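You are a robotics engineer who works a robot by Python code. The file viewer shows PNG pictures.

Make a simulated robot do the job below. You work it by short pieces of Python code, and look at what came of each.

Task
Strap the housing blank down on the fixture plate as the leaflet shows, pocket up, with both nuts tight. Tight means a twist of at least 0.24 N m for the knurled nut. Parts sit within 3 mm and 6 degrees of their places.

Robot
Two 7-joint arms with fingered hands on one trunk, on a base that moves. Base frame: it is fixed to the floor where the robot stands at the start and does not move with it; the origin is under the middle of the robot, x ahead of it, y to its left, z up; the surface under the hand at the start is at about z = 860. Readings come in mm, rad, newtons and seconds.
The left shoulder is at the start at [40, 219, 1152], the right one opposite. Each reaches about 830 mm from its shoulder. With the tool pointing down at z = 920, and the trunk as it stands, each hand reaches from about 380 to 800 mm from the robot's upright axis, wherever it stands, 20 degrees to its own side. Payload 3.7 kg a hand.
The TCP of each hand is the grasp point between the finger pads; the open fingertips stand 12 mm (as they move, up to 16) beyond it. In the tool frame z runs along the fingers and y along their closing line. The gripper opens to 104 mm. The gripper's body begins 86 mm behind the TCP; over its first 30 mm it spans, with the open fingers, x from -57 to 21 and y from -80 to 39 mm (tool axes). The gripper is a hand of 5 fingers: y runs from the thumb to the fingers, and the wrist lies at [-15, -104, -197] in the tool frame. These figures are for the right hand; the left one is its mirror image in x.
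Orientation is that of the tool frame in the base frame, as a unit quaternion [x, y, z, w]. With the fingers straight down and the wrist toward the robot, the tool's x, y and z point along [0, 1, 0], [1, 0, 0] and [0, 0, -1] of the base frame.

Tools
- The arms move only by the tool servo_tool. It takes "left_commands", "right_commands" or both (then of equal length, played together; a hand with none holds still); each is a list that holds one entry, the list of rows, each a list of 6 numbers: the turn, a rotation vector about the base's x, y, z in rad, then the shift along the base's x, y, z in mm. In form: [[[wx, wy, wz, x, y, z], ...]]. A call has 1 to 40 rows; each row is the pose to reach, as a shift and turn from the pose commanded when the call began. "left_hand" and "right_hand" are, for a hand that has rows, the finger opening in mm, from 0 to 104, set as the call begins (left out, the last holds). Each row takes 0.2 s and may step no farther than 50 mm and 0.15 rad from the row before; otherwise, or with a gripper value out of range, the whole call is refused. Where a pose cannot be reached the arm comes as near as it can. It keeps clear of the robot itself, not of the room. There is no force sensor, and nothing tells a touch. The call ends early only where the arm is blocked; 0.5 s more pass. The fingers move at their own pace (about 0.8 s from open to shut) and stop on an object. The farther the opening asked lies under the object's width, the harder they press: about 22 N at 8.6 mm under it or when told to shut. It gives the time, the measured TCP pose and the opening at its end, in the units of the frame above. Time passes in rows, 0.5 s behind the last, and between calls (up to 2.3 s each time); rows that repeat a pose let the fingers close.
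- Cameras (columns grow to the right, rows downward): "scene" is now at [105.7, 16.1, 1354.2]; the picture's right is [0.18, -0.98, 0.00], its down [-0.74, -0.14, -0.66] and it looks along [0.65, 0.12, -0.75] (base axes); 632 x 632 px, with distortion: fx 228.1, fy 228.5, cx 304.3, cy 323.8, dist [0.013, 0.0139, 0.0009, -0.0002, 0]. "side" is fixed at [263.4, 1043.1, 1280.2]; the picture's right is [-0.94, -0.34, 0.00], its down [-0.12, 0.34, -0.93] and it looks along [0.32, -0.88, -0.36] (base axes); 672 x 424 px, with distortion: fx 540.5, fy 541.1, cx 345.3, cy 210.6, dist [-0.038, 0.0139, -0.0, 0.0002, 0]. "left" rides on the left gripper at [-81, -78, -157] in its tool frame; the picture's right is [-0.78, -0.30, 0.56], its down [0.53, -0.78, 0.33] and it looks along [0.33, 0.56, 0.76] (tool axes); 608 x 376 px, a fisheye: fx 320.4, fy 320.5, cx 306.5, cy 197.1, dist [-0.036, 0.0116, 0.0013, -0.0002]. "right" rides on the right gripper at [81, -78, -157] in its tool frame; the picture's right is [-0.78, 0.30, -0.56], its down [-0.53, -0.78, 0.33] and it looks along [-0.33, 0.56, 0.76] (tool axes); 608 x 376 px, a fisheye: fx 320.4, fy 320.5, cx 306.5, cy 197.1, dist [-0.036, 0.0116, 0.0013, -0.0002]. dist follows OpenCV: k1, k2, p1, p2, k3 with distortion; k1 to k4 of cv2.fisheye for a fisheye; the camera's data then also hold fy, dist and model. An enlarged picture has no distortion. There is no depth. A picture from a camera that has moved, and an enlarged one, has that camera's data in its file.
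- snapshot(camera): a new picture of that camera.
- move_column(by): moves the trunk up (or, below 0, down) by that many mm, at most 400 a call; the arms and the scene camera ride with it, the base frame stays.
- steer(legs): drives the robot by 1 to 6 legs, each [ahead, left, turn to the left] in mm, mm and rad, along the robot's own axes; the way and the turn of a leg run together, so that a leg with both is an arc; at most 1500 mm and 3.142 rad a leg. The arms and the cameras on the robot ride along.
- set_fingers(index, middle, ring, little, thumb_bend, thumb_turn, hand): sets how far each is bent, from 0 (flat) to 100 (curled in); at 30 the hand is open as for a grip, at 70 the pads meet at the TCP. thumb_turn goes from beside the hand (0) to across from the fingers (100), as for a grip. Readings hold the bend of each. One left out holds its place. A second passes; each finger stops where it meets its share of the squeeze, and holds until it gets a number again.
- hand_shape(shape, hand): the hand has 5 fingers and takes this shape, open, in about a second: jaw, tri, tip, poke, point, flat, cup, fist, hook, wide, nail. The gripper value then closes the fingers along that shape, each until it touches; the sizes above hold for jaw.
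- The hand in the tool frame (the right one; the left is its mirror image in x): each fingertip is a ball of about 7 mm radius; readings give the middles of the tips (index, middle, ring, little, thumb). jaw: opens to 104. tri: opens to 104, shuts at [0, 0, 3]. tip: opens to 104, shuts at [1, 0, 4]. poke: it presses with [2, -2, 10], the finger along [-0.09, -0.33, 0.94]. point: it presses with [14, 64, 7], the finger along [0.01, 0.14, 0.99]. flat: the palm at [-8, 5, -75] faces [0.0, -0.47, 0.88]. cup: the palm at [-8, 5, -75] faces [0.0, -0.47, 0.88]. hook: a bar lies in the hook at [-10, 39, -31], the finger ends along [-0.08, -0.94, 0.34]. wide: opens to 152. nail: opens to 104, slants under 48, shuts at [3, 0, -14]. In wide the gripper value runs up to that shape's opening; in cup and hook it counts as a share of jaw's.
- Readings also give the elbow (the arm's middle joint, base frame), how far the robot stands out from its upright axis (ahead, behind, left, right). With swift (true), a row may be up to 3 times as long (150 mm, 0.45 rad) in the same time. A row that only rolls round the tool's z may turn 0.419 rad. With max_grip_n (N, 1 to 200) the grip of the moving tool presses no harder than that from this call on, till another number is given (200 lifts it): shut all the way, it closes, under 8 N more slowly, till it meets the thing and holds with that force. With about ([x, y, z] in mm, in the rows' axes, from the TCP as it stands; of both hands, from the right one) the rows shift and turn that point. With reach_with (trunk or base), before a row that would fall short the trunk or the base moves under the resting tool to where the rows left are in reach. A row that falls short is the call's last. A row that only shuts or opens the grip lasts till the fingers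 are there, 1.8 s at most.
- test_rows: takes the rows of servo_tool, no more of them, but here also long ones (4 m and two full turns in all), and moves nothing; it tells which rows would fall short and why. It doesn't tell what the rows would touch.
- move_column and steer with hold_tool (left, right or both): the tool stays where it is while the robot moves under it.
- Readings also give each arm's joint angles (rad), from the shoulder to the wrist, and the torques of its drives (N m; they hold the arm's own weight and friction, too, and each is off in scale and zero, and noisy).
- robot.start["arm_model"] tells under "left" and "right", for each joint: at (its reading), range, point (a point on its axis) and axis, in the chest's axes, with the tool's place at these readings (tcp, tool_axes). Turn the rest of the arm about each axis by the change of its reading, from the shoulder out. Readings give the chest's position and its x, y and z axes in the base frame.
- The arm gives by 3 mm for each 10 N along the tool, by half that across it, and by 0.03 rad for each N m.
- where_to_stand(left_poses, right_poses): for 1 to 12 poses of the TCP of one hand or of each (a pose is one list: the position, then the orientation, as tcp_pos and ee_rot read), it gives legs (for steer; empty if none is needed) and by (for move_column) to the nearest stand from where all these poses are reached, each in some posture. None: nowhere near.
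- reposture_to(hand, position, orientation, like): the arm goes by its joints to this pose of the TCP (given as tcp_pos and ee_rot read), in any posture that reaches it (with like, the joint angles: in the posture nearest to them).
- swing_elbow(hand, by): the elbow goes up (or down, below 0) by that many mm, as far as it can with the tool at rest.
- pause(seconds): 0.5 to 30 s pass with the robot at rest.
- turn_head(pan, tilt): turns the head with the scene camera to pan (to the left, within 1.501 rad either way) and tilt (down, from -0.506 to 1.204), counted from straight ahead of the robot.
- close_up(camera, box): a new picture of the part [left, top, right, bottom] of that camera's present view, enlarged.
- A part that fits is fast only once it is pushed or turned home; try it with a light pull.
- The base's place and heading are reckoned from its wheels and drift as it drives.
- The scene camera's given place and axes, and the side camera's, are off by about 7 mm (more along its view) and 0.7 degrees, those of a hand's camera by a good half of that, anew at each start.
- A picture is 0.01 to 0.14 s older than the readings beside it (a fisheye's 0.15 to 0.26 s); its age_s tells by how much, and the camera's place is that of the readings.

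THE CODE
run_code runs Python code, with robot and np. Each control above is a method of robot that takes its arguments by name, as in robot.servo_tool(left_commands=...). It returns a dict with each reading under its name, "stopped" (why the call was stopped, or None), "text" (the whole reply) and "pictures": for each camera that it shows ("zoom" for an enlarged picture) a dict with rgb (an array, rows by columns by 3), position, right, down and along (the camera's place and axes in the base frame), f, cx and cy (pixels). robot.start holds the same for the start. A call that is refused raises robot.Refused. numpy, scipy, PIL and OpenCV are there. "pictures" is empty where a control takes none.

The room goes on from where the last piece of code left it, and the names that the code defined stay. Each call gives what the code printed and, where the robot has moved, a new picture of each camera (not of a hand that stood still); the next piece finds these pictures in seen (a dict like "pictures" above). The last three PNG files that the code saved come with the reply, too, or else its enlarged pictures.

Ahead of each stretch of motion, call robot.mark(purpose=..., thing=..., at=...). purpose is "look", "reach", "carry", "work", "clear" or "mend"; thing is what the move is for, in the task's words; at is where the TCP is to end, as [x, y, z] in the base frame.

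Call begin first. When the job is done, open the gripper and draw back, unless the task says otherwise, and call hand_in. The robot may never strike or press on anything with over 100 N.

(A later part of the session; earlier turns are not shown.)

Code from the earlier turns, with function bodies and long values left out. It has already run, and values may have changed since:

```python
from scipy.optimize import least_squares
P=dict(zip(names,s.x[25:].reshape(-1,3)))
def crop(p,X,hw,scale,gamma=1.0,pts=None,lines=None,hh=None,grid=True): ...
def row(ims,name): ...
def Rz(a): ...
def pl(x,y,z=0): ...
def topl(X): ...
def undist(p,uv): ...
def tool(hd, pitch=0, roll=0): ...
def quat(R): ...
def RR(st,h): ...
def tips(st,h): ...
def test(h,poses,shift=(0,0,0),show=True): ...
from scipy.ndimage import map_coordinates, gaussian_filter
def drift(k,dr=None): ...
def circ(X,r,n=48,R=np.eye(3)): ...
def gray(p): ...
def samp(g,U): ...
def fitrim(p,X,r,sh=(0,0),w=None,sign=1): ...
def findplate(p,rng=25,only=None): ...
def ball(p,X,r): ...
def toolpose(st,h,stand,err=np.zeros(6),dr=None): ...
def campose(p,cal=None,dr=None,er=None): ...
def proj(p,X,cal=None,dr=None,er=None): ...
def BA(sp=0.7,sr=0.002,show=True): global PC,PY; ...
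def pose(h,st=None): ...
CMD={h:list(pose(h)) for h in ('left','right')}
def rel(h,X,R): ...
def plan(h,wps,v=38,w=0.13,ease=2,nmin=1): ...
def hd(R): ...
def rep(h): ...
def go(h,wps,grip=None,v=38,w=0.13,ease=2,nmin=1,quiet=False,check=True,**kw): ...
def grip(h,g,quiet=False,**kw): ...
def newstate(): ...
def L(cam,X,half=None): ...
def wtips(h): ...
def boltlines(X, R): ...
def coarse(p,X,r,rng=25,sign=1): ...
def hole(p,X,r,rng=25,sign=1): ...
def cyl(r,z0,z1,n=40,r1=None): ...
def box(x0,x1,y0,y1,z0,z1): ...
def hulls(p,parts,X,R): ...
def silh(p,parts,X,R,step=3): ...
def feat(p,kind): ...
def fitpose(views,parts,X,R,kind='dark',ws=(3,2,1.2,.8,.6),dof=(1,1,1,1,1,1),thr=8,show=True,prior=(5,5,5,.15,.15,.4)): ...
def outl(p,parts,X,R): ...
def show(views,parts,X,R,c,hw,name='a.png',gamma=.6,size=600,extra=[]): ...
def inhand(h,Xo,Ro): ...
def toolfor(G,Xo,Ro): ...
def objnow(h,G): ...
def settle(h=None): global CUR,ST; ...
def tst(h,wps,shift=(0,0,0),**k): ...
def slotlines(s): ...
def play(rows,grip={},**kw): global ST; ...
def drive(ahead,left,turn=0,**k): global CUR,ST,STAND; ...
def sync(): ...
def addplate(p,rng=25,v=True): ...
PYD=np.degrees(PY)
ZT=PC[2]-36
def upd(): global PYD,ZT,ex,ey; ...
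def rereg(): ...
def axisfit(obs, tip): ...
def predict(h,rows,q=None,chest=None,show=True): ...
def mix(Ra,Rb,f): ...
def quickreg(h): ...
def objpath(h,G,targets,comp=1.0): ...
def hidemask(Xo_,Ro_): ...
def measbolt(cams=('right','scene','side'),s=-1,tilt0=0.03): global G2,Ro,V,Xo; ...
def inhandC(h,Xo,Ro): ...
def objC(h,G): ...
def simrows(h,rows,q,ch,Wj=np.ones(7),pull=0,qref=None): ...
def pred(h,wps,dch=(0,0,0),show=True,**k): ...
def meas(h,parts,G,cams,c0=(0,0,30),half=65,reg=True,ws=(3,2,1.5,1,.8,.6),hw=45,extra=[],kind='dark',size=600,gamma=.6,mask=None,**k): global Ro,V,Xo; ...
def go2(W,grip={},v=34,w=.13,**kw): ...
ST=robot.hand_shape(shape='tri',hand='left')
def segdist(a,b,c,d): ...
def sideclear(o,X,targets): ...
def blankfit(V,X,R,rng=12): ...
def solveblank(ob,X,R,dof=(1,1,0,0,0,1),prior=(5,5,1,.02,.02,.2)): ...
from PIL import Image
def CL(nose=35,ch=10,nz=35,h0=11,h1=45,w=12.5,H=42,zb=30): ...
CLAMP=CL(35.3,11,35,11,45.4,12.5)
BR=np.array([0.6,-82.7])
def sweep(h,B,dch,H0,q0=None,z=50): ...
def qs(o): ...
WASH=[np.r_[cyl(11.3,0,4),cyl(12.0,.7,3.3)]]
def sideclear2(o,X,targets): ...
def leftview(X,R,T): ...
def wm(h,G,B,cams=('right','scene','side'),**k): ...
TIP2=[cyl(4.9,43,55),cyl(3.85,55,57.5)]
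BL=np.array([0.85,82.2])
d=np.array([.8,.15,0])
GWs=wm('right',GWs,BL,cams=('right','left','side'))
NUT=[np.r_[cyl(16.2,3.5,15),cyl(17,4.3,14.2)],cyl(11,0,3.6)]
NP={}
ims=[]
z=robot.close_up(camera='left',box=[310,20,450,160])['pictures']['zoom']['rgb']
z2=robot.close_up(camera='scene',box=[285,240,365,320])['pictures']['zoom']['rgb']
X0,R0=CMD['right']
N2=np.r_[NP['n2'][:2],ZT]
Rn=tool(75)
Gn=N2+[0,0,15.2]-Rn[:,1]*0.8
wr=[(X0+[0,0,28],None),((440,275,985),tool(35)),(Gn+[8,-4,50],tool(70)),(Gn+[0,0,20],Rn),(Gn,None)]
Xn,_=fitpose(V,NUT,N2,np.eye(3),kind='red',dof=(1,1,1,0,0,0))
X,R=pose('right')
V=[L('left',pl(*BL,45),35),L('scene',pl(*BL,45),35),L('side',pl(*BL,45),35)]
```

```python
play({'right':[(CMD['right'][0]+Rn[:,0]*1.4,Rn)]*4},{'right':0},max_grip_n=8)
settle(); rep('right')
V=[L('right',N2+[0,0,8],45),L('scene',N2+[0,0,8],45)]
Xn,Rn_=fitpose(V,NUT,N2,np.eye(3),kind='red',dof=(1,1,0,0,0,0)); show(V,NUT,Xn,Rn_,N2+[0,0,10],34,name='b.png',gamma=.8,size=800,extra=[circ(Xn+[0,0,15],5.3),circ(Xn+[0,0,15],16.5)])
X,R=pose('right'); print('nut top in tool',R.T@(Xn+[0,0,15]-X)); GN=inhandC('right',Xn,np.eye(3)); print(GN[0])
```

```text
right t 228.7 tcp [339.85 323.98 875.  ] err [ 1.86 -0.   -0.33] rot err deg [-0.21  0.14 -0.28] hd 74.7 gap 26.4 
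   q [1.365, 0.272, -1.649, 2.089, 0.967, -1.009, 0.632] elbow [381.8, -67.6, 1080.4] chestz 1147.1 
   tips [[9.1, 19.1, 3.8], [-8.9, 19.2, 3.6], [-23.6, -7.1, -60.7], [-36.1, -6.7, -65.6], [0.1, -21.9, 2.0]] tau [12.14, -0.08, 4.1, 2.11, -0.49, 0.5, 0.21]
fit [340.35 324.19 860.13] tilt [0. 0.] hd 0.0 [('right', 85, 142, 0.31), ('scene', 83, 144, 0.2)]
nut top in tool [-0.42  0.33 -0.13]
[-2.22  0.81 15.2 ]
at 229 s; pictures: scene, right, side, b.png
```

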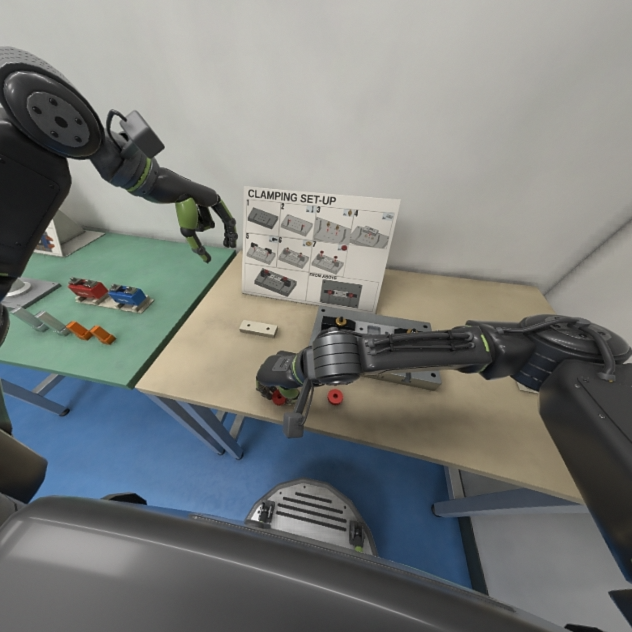

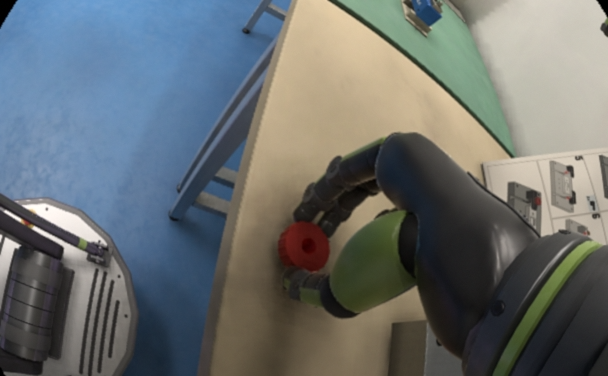

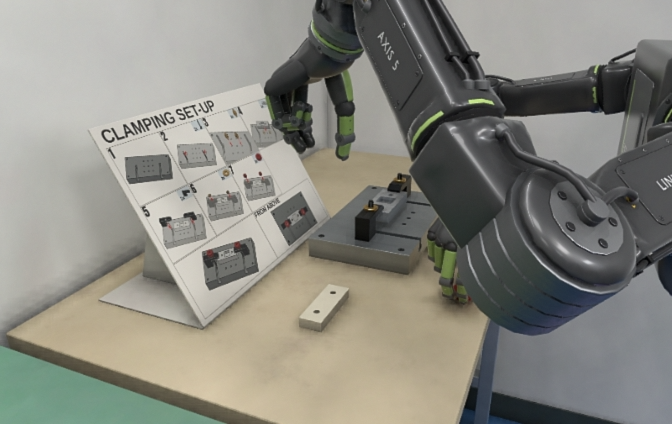

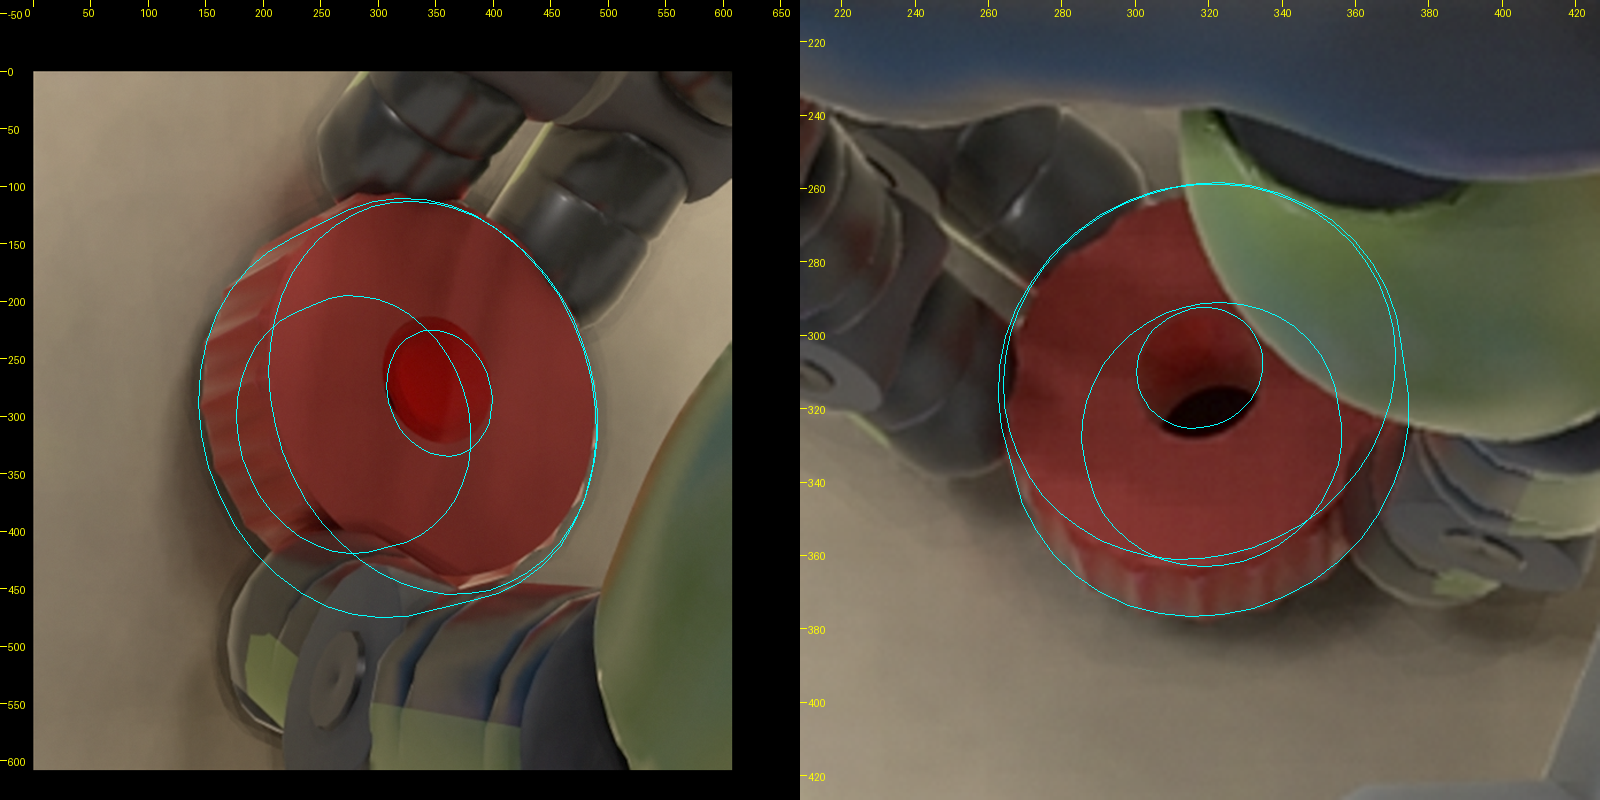

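```python
BL=np.array([0.8,82.1]); GN=(np.array([0,1.0,15.0]),GN[1])
H0=145; R0=tool(H0); X0=CMD['right'][0]; Xt=pl(*BL,63)-R0@GN[0]
wr=[(X0+[0,0,30],None),((410,285,975),tool(105)),(Xt+[-22,12,18],tool(138)),(Xt+[0,0,8],R0),(Xt,None)]
o=pred('right',wr); print(qs(o))
tst('right',wr+[(Xt+[0,0,-8],tool(60)),(Xt+[0,0,-8],tool(-35))])
robot.mark(purpose='carry',thing='knurled nut',at=(pl(*BL,55)-R0@GN[0]).tolist())
go('right',wr); settle(); quickreg('left'); quickreg('right')
Xn,Rn_=objC('right',GN)
V=[L('right',Xn+[0,0,4],50),L('scene',Xn+[0,0,4],45),L('left',Xn+[0,0,4],40),L('side',Xn+[0,0,4],45)]
show(V[:2],NUT,Xn,Rn_,Xn+[0,0,2],34,name='a.png',gamma=.7,size=800,extra=[circ(Xn+[0,0,15],5.3),circ(pl(*BL,57.5),3.85)])
show(V[2:],NUT,Xn,Rn_,Xn+[0,0,2],34,name='b.png',gamma=.7,size=800,extra=[circ(Xn+[0,0,15],5.3),circ(pl(*BL,57.5),3.85)])
```

```text
elbow min y -95, max y -23, min z 1090 at [ 381.  -69. 1090.] end q [ 1.53  0.12 -1.39  0.9   2.08 -1.78 -1.66] end elbow [ 393.  -23. 1140.] max e 0.2
(array([ 1.39,  0.12, -1.63,  0.9 ,  1.01, -1.79, -1.66]), array([ 1.55,  0.35, -1.36,  2.1 ,  2.1 , -0.96,  0.62]))
37 every row is in reach
right t 231.7 tcp [521.07 211.8  975.5 ] err [-1.41 -0.35  1.37] rot err deg [ 0.35  0.57 -0.07] hd 144.9 gap 25.4 
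   q [1.499, 0.131, -1.323, 0.923, 2.028, -1.803, -1.634] elbow [394.6, -27.3, 1137.3] chestz 1151.8 
   tips [[9.1, 19.1, 3.8], [-8.9, 19.2, 3.6], [-24.8, -4.1, -65.6], [-37.5, -6.1, -70.4], [0.1, -21.9, 2.0]] tau [16.64, -0.15, 3.12, 2.42, 0.92, -0.25, 0.21]
 reg left 10 [0.28 0.42 0.18] [ 0.06 -0.    0.05] rms 0.4
 reg scene 7 [-0.14  0.19 -0.03] [0.02 0.02 0.02] rms 0.2
 reg right 9 [-1.41 -0.39 -0.58] [-0.15  0.14  0.02] rms 9.6
 reg scene 7 [-0.14  0.19 -0.03] [0.02 0.02 0.02] rms 0.2
at 232 s; pictures: scene, right, side, a.png, b.png
```

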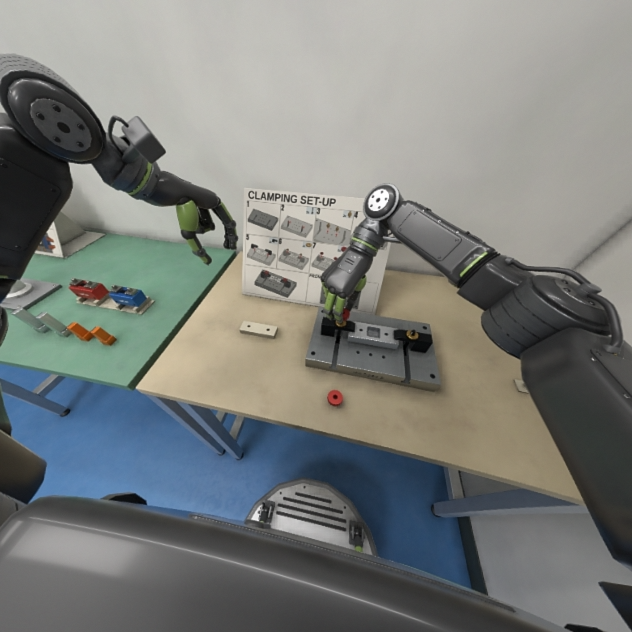

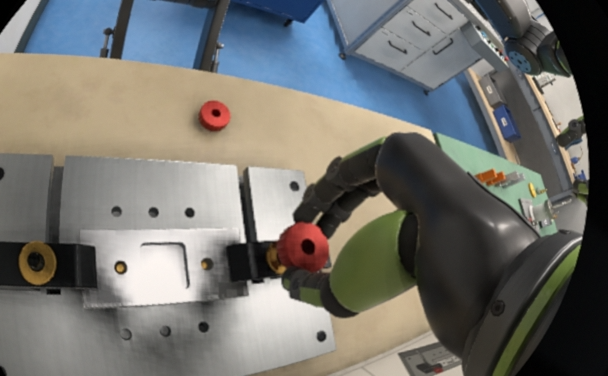

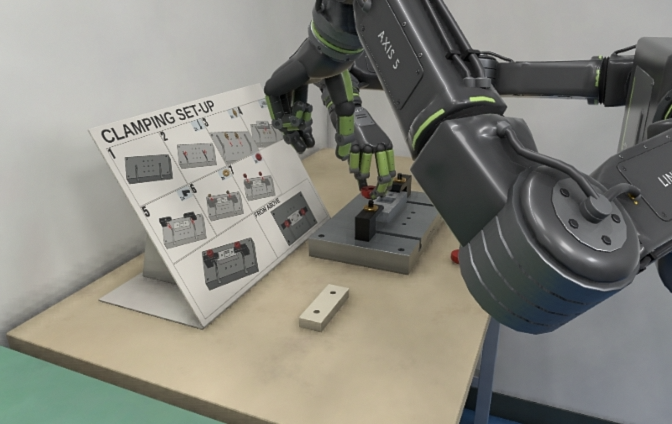

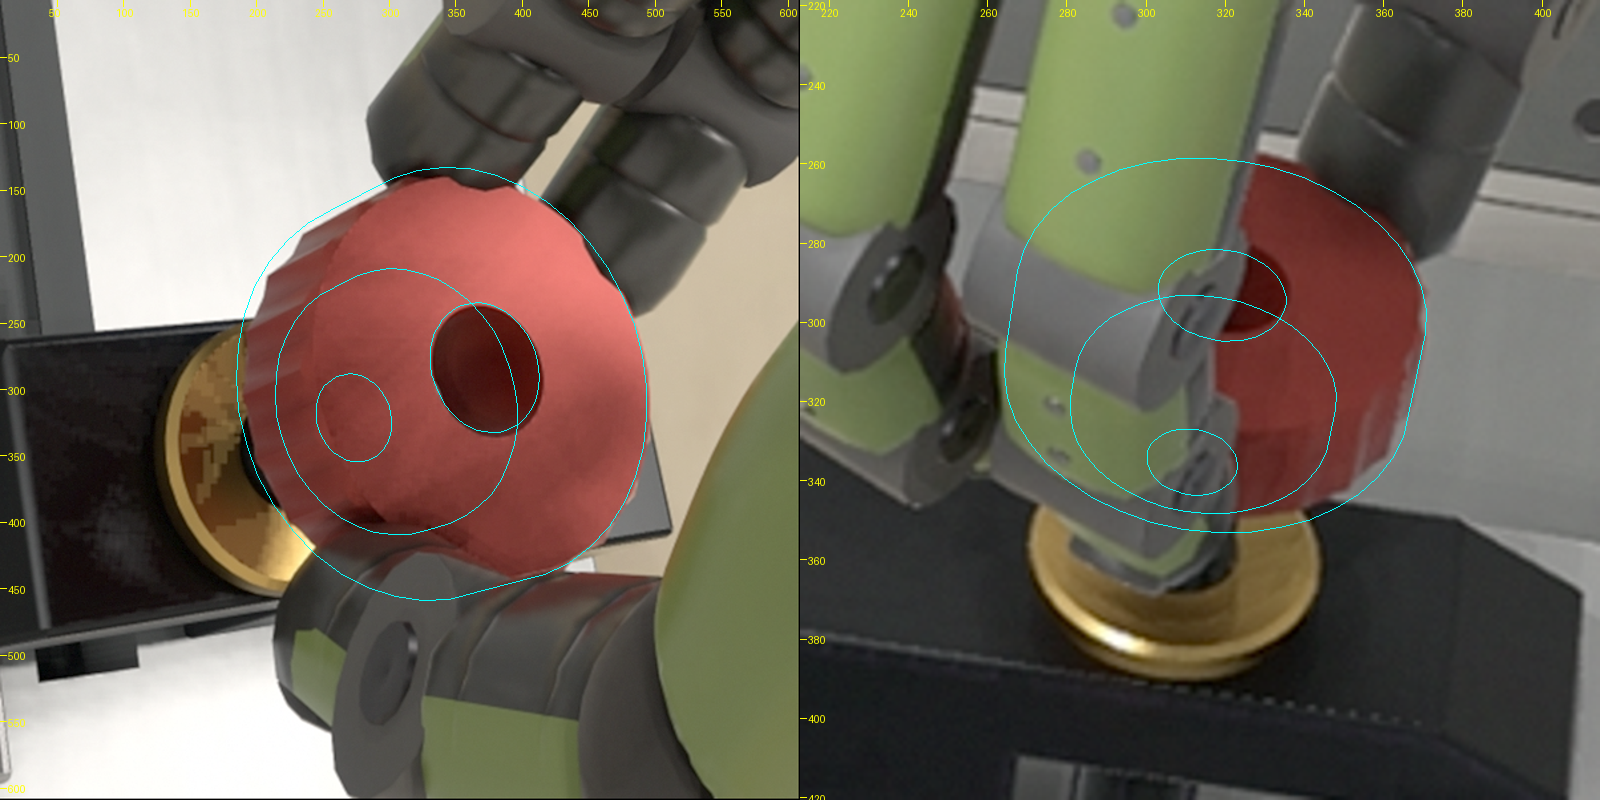

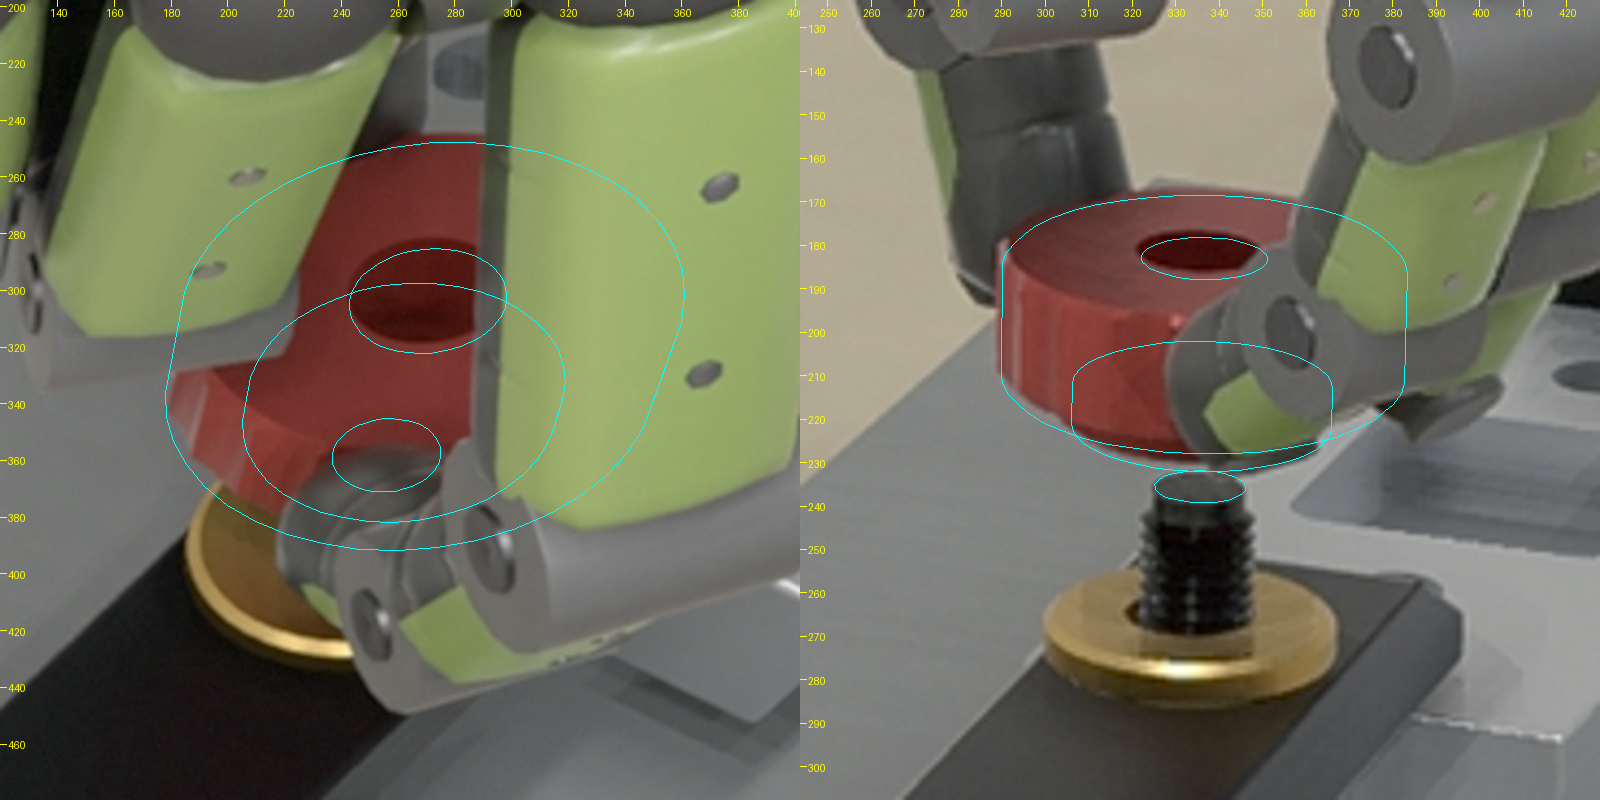

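```python
def nutfit(V,Xtop,r=5.3,ws=(2.0,1.2,.7,.5),v=True):
    X=np.array(Xtop,float); a=np.linspace(0,2*np.pi,60,endpoint=False); Cq=np.c_[np.cos(a),np.sin(a),0*a]
    for wmm in ws:
        D=[]
        for p in V:
            if 'lr' not in p:
                A=p['rgb'].astype(float); p['lr']=gaussian_filter(np.log(A[...,0]+.7*A[...,1]+10),.8); p['rn']=gaussian_filter((A[...,0]-A[...,1])/(A[...,0]+A[...,1]+10),.8)
            o,Rc=campose(p); mm=((X-o)@Rc[:,2])/p['f']; U=proj(p,X+r*Cq); T=np.roll(U,-1,0)-np.roll(U,1,0); N=np.c_[T[:,1],-T[:,0]]; N/=np.linalg.norm(N,axis=1)[:,None]; N*=np.sign((N*(U-U.mean(0))).sum(1))[:,None]
            w=max(wmm/mm,1.5); s=np.arange(-w,w+.01,.25); W=U[:,None]+N[:,None]*s[None,:,None]; dl=max(1.,.2/mm)
            G=samp(p['lr'],W+N[:,None]*dl)-samp(p['lr'],W-N[:,None]*dl); red=np.minimum(samp(p['rn'],W+N[:,None]*dl*1.5),samp(p['rn'],W+N[:,None]*dl*3))>.17
            G=G*red; k=G.argmax(1); m=G.max(1); ok=(m>.07)&(k>0)&(k<len(s)-1)
            Wt=np.clip(G-.6*m[:,None],0,None)*(np.abs(s[None]-s[k][:,None])<2.5*dl)+1e-9; off=(Wt*s).sum(1)/Wt.sum(1)
            if ok.sum()>8: D.append((p,Cq[ok],N[ok],(U+N*off[:,None])[ok],mm))
        X0=X.copy()
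        def res(x,pp=False):
            rr=[((proj(p,x[:3]+(r+x[3])*Q)-T)*N).sum(1)*mm/.15 for p,Q,N,T,mm in D]
            return rr if pp else np.concatenate(rr+[(x[:3]-X0)/2,[x[3]/.1]])
        s=least_squares(res,np.r_[X,0],loss='cauchy',f_scale=max(1,2*wmm)); X=s.x[:3]
    if v: print(' nut top',topl(X).round(2),'dr %.2f'%s.x[3],[(d[0]['cam'],len(e),round(float(np.median(np.abs(e)))*.15,2)) for d,e in zip(D,res(s.x,True))])
    return X
def nshow(V,Xtop,B,name='a.png',hw=30,size=450):
    show(V,NUT,Xtop-[0,0,15],np.eye(3),Xtop-[0,0,12],hw,name=name,gamma=.7,size=size,extra=[circ(Xtop,5.3)]+([circ(pl(*B,57.5),3.85)] if B is not None else []))
Xtop=nutfit(V,Xn+[0,0,15.5]); nutfit(V[1:],Xtop); nutfit(V[2:],Xtop); nshow(V,Xtop,BL)
print(inhandC('right',Xtop-[0,0,15],np.eye(3))[0], pose('right')[1].T@(Xtop-pose('right')[0]))
```

```text
nut top [ 1.26 81.85 78.64] dr 0.00 [('right', 60, 0.04), ('scene', 28, 0.1), ('left', 44, 0.12), ('side', 50, 0.06)]
 nut top [ 1.47 81.76 78.5 ] dr -0.12 [('scene', 28, 0.1), ('left', 44, 0.07), ('side', 50, 0.05)]
 nut top [ 1.5  81.58 78.42] dr -0.05 [('left', 44, 0.04), ('side', 50, 0.06)]
[-0.03  0.48 14.36] [-0.51  0.92 -0.87]
at 232 s; pictures: a.png
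```

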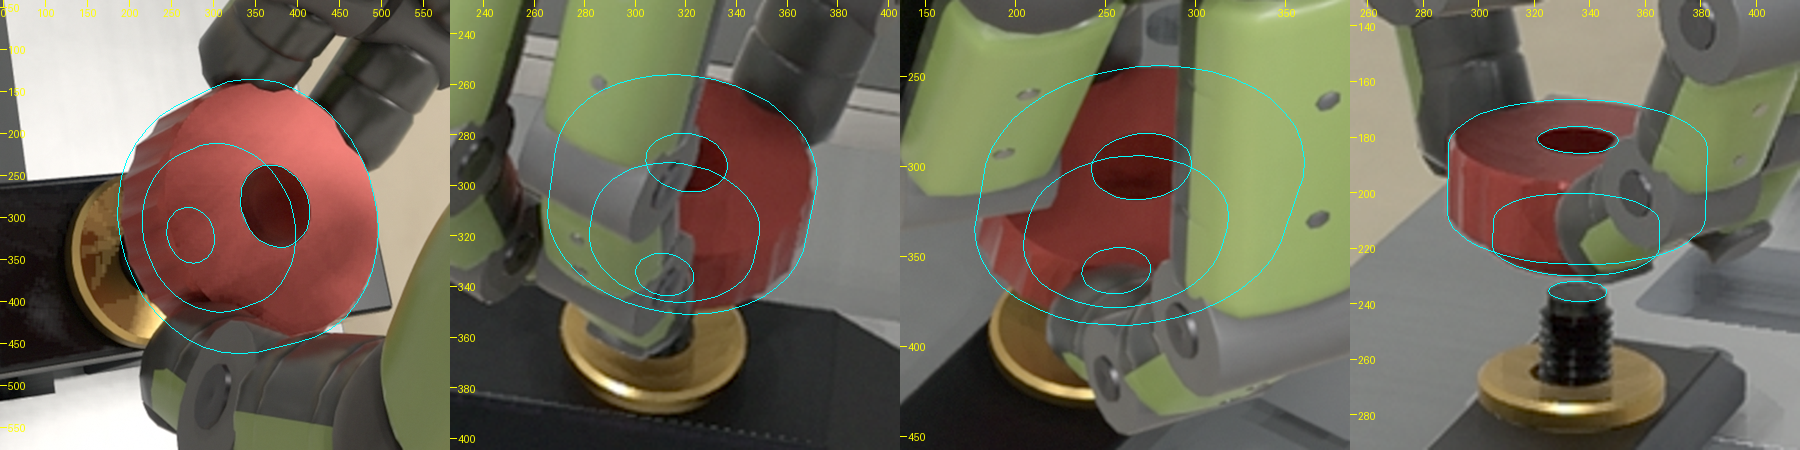

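```python
def nmeas(B,zg,cams=('right','scene','left','side'),xy=None,sh=True):
    global V,Xtop
    quickreg_('left'); quickreg_('right')
    Xg=pl(*(B if xy is None else xy),zg)
    V=[L(c,Xg-[0,0,9],{'right':50,'left':40}.get(c,45)) for c in cams]
    Xtop=nutfit(V,Xg)
    X,R=pose('right'); print('   top in tool (reading)',(R.T@(Xtop-X)).round(2),'(cmd)',inhandC('right',Xtop,np.eye(3))[0].round(2))
    if sh: nshow(V,Xtop,B)
    return topl(Xtop)
import io,contextlib
def quickreg_(h):
    with contextlib.redirect_stdout(io.StringIO()): quickreg(h)
X0,R0=CMD['right']; d=np.array([-.3,.25,0])
play({'right':[(X0+d+[0,0,z],R0) for z in (-2.5,-5,-7,-8.7,-10)]}); settle(); rep('right')
T=nmeas(BL,69.5)
```

```text
right t 234.0 tcp [523.07 211.7  963.  ] err [ 0.89 -0.7  -1.13] rot err deg [0.1  0.05 0.03] hd 145.0 gap 24.9 
   q [1.506, 0.136, -1.372, 0.925, 2.053, -1.77, -1.653] elbow [395.7, -24.9, 1131.9] chestz 1148.7 
   tips [[9.1, 19.1, 3.8], [-8.9, 19.2, 3.6], [-24.8, -4.1, -65.6], [-37.5, -6.1, -70.4], [0.1, -21.9, 2.0]] tau [16.79, -0.38, 3.46, 2.0, 1.14, -0.39, 0.2]
 nut top [ 2.61 81.96 67.33] dr -0.04 [('right', 60, 0.07), ('scene', 28, 0.08), ('left', 42, 0.07), ('side', 52, 0.11)]
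   top in tool (reading) [-0.89  0.14 -0.46] (cmd) [-0.83 -0.99  0.67]
at 234 s; pictures: scene, right, side, a.png
```

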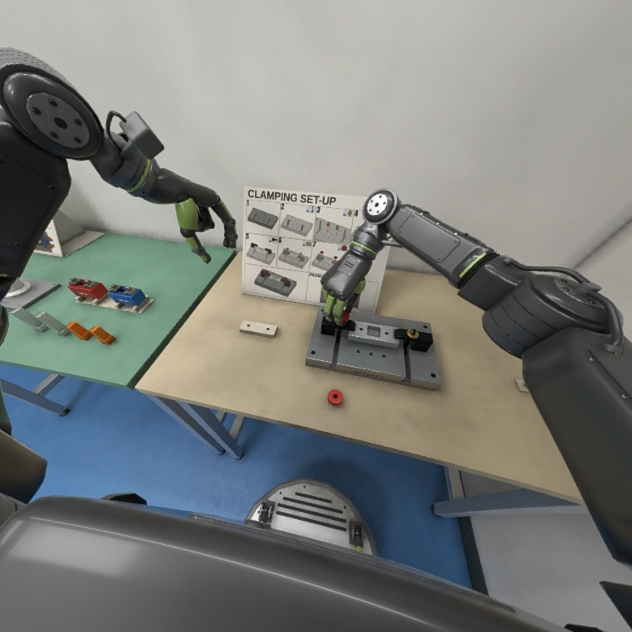

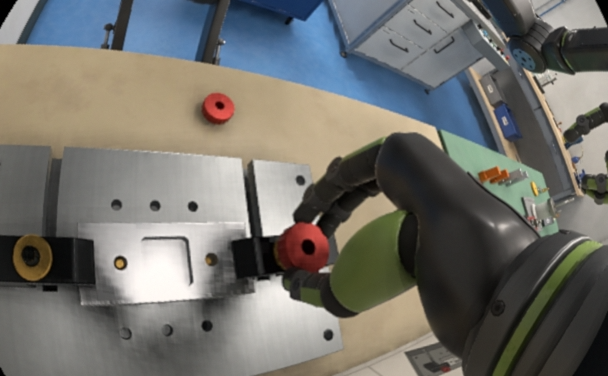

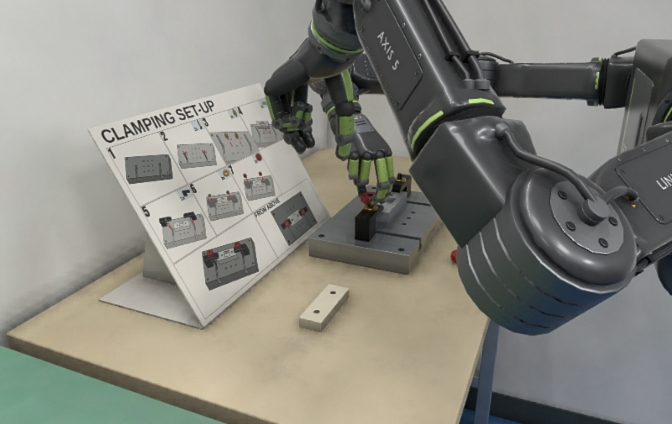

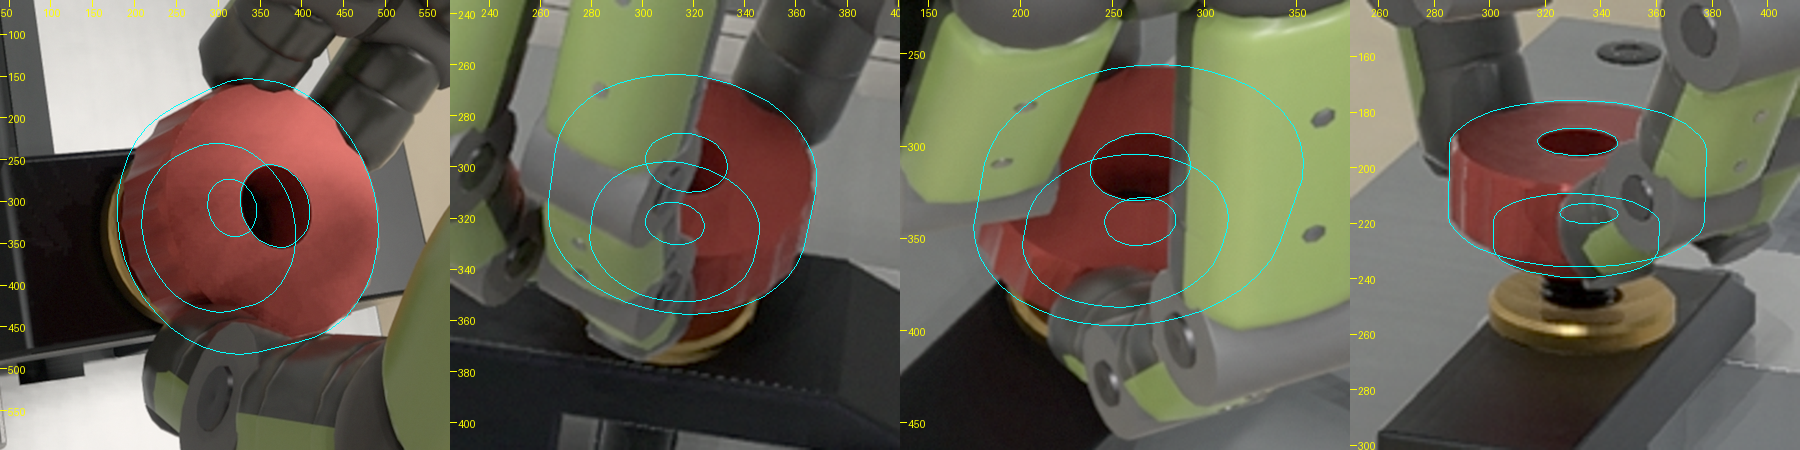

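```python
gN=np.array([-.4,.4,0.])
def arc(B,Ha,Hb,za,zb,step=0.21,ease=2,blend=3):
    # rows turning the right hand about the vertical through bolt B; z = TCP height over the plate
    tot=abs(np.radians(Hb-Ha)); n=int(np.ceil(tot/step+ease-1e-6)); k=np.arange(n); sp=np.minimum(1,np.minimum((k+1)/(ease+1),(n-k)/(ease+1))); u=np.cumsum(sp)/sp.sum()
    P0=pl(*B,za)-tool(Ha)@gN; e=CMD['right'][0]-P0; rows=[]
    for i,f in enumerate(u):
        R=tool(Ha+(Hb-Ha)*f); rows.append((pl(*B,za+(zb-za)*f)-R@gN+e*max(0,1-(i+1)/blend),R))
    return rows
zc=topl(CMD['right'][0])[2]; print(zc)
robot.mark(purpose='work',thing='knurled nut',at=pl(*BL,61).tolist())
rows=arc(BL,145,-30,zc-1,zc-2.5); print(len(rows))
play({'right':rows}); settle(); rep('right')
T=nmeas(BL,66)
```

```text
68.00000000000011
17
right t 238.3 tcp [522.27 213.6  960.7 ] err [ 0.75  0.33 -0.93] rot err deg [-0.04 -0.16  0.01] hd -30.0 gap 24.2 
   q [1.649, 0.182, -1.623, 1.719, 1.058, -1.813, 2.0] elbow [391.7, -35.5, 1173.5] chestz 1148.9 
   tips [[9.1, 19.1, 3.8], [-8.9, 19.2, 3.6], [-24.8, -4.1, -65.6], [-37.5, -6.1, -70.4], [0.1, -21.9, 2.0]] tau [14.1, 0.07, 3.4, 0.17, -0.97, -0.52, 0.2]
 nut top [ 0.92 82.78 65.19] dr -0.01 [('right', 60, 0.06), ('scene', 51, 0.07), ('left', 60, 0.05), ('side', 60, 0.04)]
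   top in tool (reading) [-0.4  -0.3  -0.61] (cmd) [0.26 0.19 0.31]
at 238 s; pictures: scene, right, side, a.png
```

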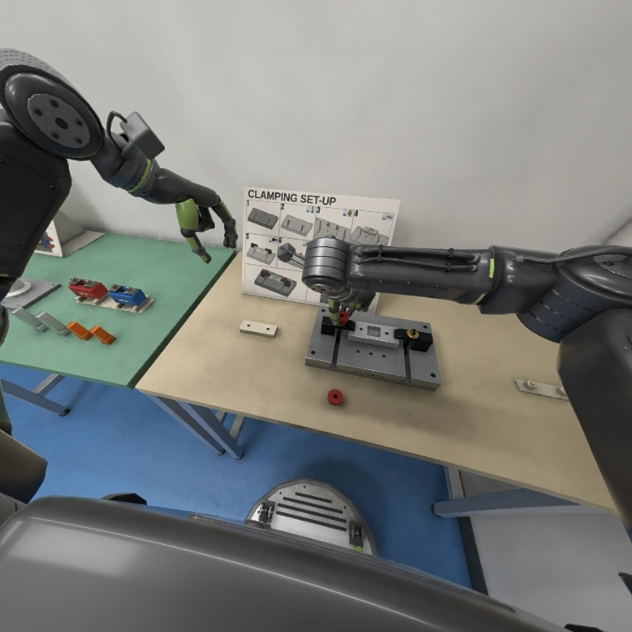

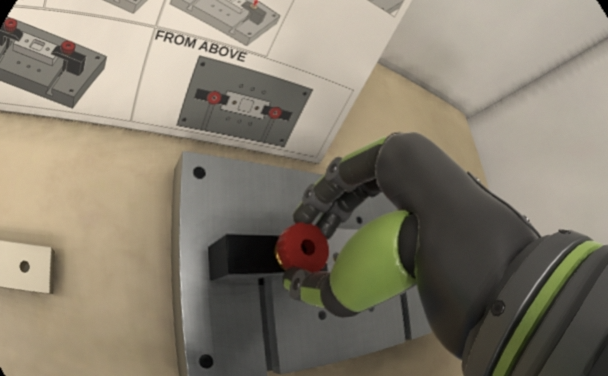

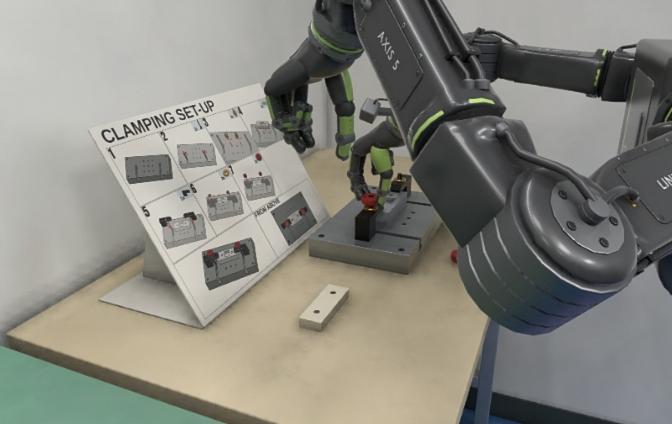

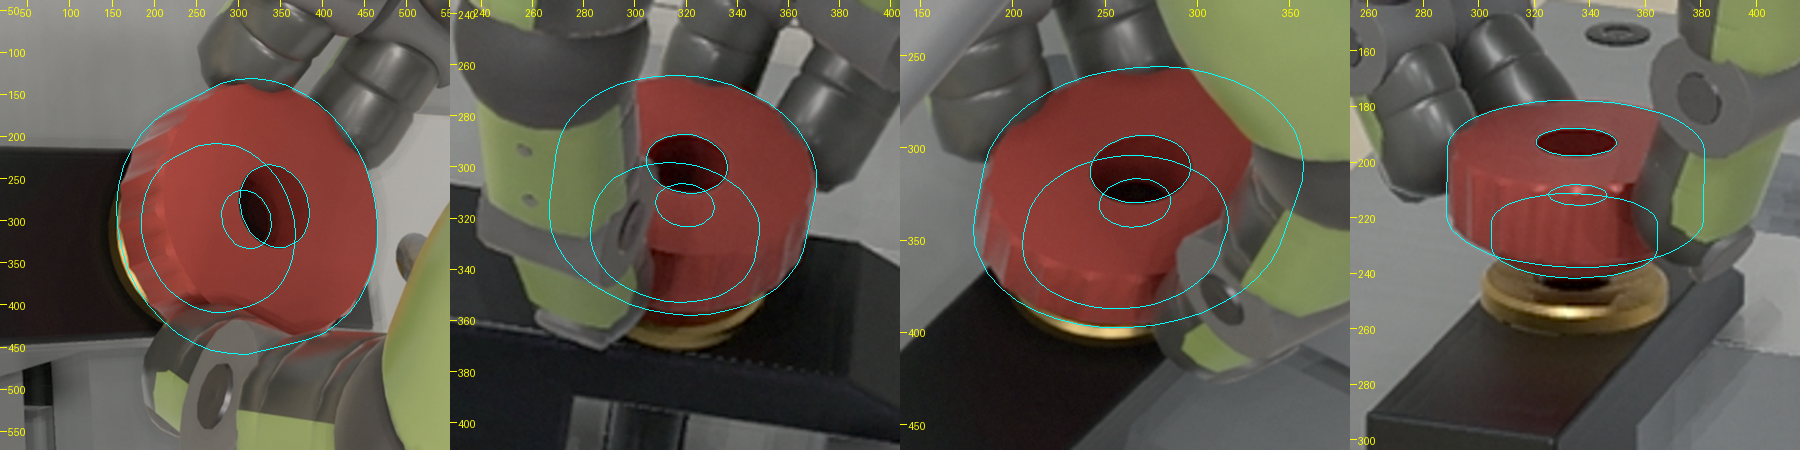

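```python
zc=topl(CMD['right'][0])[2]
rows=[tuple(CMD['right'])]+arc(BL,-30,145,zc,zc-.5,step=.33)
play({'right':rows},{'right':46}); settle(); rep('right')
T=nmeas(BL,64.5)
```

```text
right t 242.7 tcp [521.17 212.   961.5 ] err [-0.59 -0.16  0.37] rot err deg [-0.1  -0.05  0.03] hd 145.0 gap 46.2 
   q [1.51, 0.138, -1.4, 0.932, 2.068, -1.752, -1.656] elbow [392.4, -26.5, 1134.5] chestz 1150.5 
   tips [[9.6, 29.7, 3.4], [-9.1, 30.5, 3.8], [-24.3, -6.5, -55.3], [-36.9, -7.9, -61.7], [0.4, -31.4, 2.5]] tau [16.24, -0.47, 3.3, 1.83, 1.05, -0.31, 0.21]
 nut top [ 0.34 81.96 65.2 ] dr -0.06 [('right', 60, 0.09), ('scene', 42, 0.13), ('left', 45, 0.05), ('side', 60, 0.07)]
   top in tool (reading) [-0.5   0.32  0.17] (cmd) [-0.03  0.71 -0.2 ]
at 243 s; pictures: scene, right, side, a.png
```

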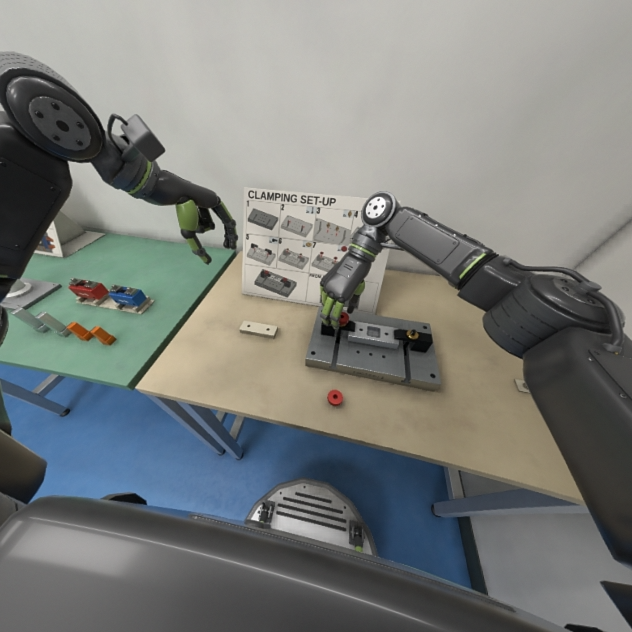

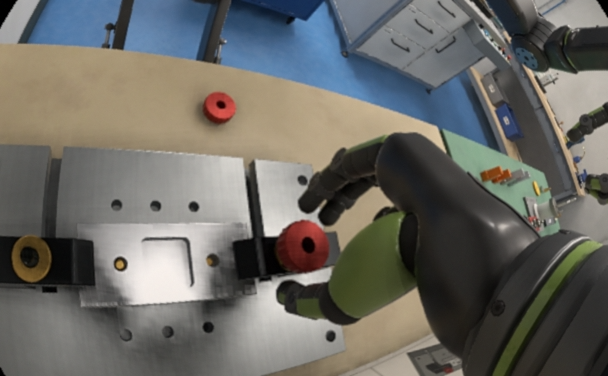

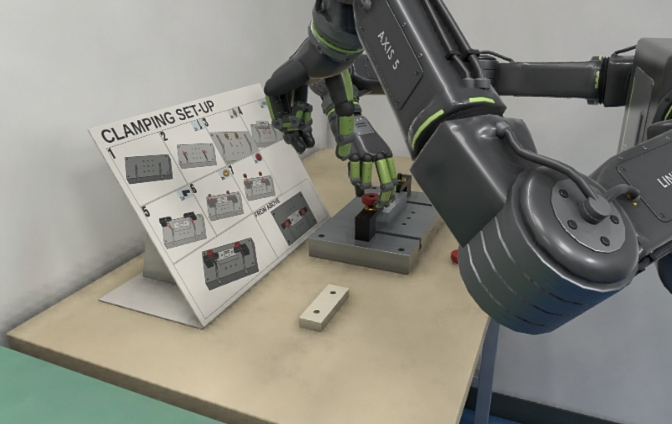

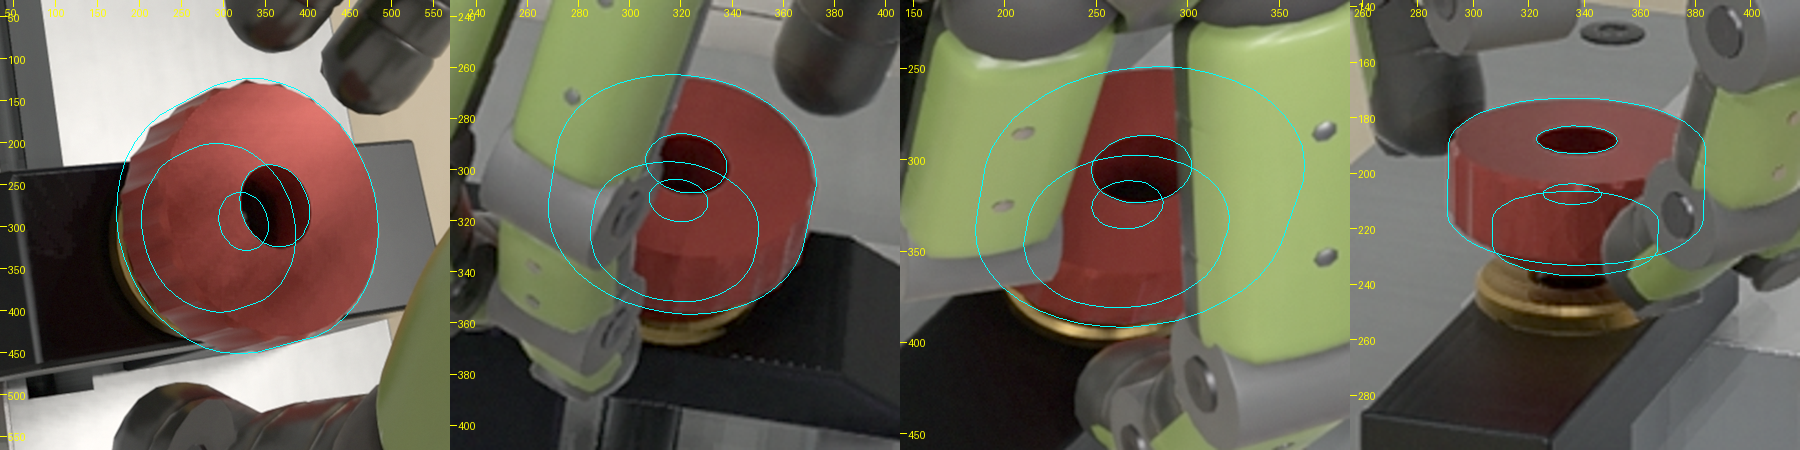

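```python
def stroke(B,z0,z1,Ha=145,Hb=-30,F=8,step=.23):
    rows=[tuple(CMD['right'])]+arc(B,Ha,Hb,z0,z1,step=step)
    play({'right':rows},{'right':0},max_grip_n=F)
def back(B,z1,Hb=145,op=46):
    zc=topl(CMD['right'][0])[2]; Ha=hd(CMD['right'][1])
    play({'right':[tuple(CMD['right'])]+arc(B,Ha,Hb,zc,z1,step=.36)},{'right':op})
stroke(BL,64.8,63.8); settle(); rep('right')
T=nmeas(BL,64.4)
```

```text
right t 247.7 tcp [521.77 212.9  959.9 ] err [ 0.25 -0.37 -0.03] rot err deg [-0.26 -0.02 -0.15] hd -30.1 gap 26.3 
   q [1.693, 0.175, -1.674, 1.714, 1.1, -1.773, 2.023] elbow [389.4, -39.6, 1185.2] chestz 1147.6 
   tips [[8.2, 19.5, 3.5], [-9.2, 18.0, 3.3], [-24.9, -3.7, -65.8], [-37.5, -6.2, -69.9], [0.5, -22.6, 2.8]] tau [14.3, -0.04, 3.69, 0.08, -1.04, -0.58, 0.18]
 nut top [ 1.72 83.01 64.64] dr -0.01 [('right', 60, 0.07), ('scene', 56, 0.08), ('left', 60, 0.05), ('side', 60, 0.05)]
   top in tool (reading) [ 1.02  0.39 -0.87] (cmd) [ 0.83  0.79 -0.84]
at 248 s; pictures: scene, right, side, a.png
```

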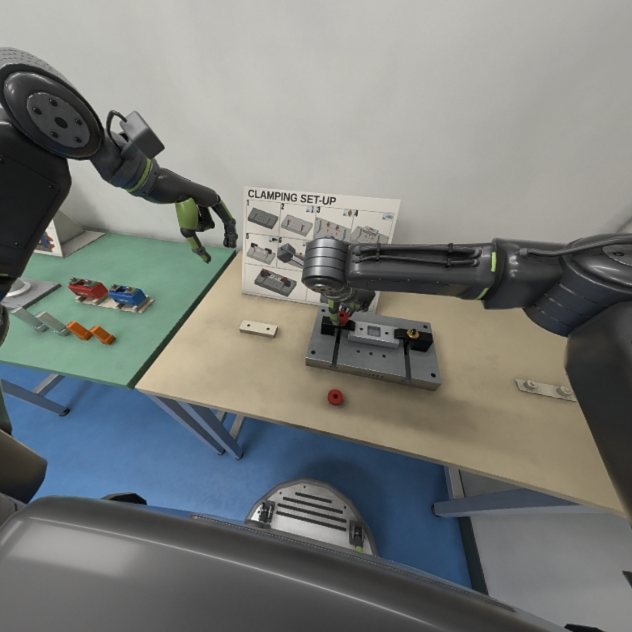

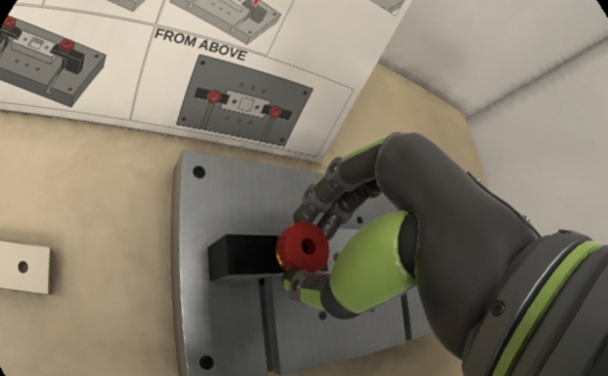

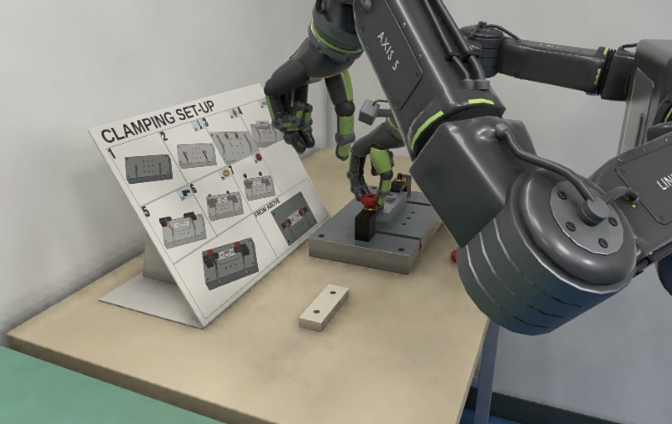

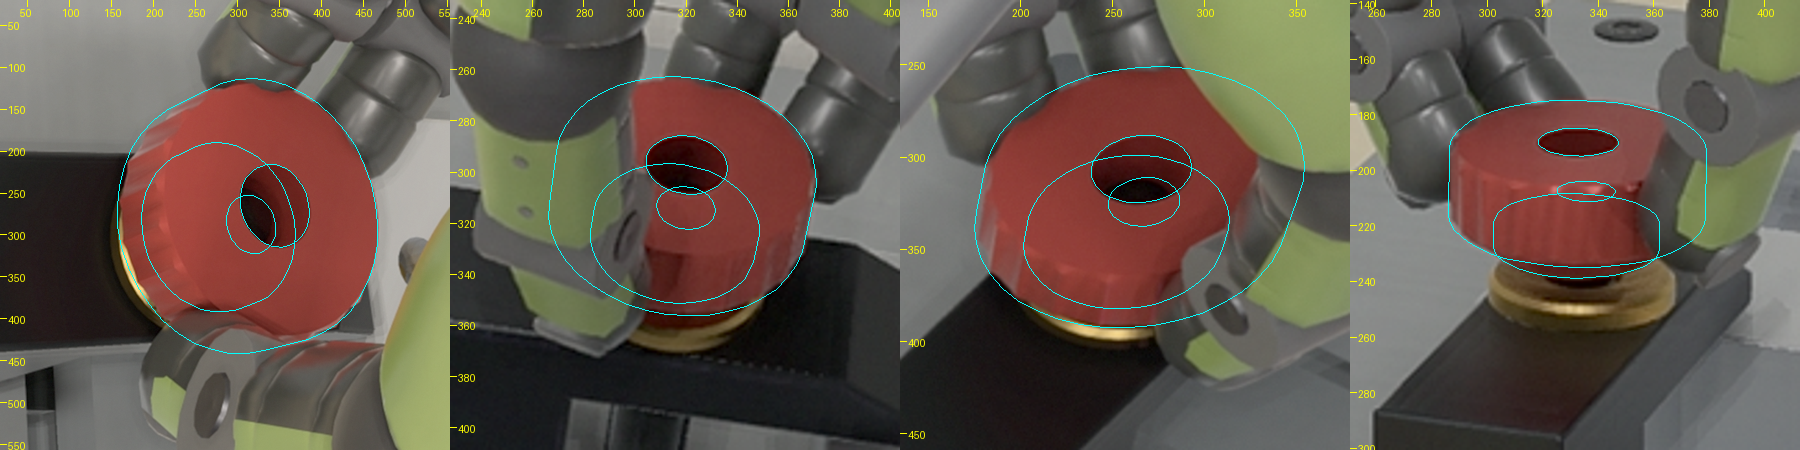

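```python
def cmeas(side,cams=('right','scene','left','side'),sh=True,name='b.png'):
    B,Hc=(BL,PYD-90) if side=='L' else (BR,PYD+90)
    X=pl(*B,0); R=Rz(np.radians(Hc)); Vc=[]
    for c in cams:
        try: p=L(c,X+R@[-5,0,25],{'right':85,'left':60}.get(c,60))
        except Exception as e: continue
        p['mask']=lambda U,Q:(np.abs(Q[:,0])>20); Vc.append(p)
    with contextlib.redirect_stdout(io.StringIO()): X,R=fitpose(Vc,CLAMP,X,R,dof=(1,1,0,0,0,1),ws=(2.5,1.5,1,.7))
    print(' clamp',side,topl(X)[:2].round(2),'turn %.1f'%((np.degrees(np.arctan2(R[1,0],R[0,0]))-Hc+180)%360-180))
    if sh: show(Vc,CLAMP,X,R,X+R@[-5,0,28],55,name=name,size=450)
    return X,R
cmeas('L',sh=False)
zt=T[2]
for i in range(2):
    back(BL,zt-.3); stroke(BL,zt-.3,zt-1.1); settle()
    print(ST['right_joint angles'],ST['right_elbow'])
    T=nmeas(BL,zt-.7); zt=T[2]; cmeas('L')
```

```text
clamp L [ 1.36 82.46] turn 1.4
[1.723, 0.171, -1.712, 1.717, 1.127, -1.738, 2.037] [387.6, -37.3, 1195.9]
 nut top [ 1.52 82.53 63.86] dr -0.02 [('right', 60, 0.08), ('scene', 55, 0.07), ('left', 60, 0.05), ('side', 60, 0.06)]
   top in tool (reading) [ 0.17  0.06 -0.59] (cmd) [ 0.32  0.84 -0.32]
 clamp L [ 1.35 82.47] turn 1.4
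[1.826, 0.154, -1.827, 1.719, 1.222, -1.635, 2.086] [384.5, -30.0, 1221.8]
 nut top [-0.33 81.97 62.99] dr -0.02 [('right', 60, 0.07), ('scene', 54, 0.04), ('left', 60, 0.02), ('side', 60, 0.04)]
   top in tool (reading) [-0.6  -2.71 -0.62] (cmd) [-1.05 -0.54 -0.23]
 clamp L [ 0.94 82.3 ] turn 0.8
at 266 s; pictures: scene, side, a.png, b.png
```

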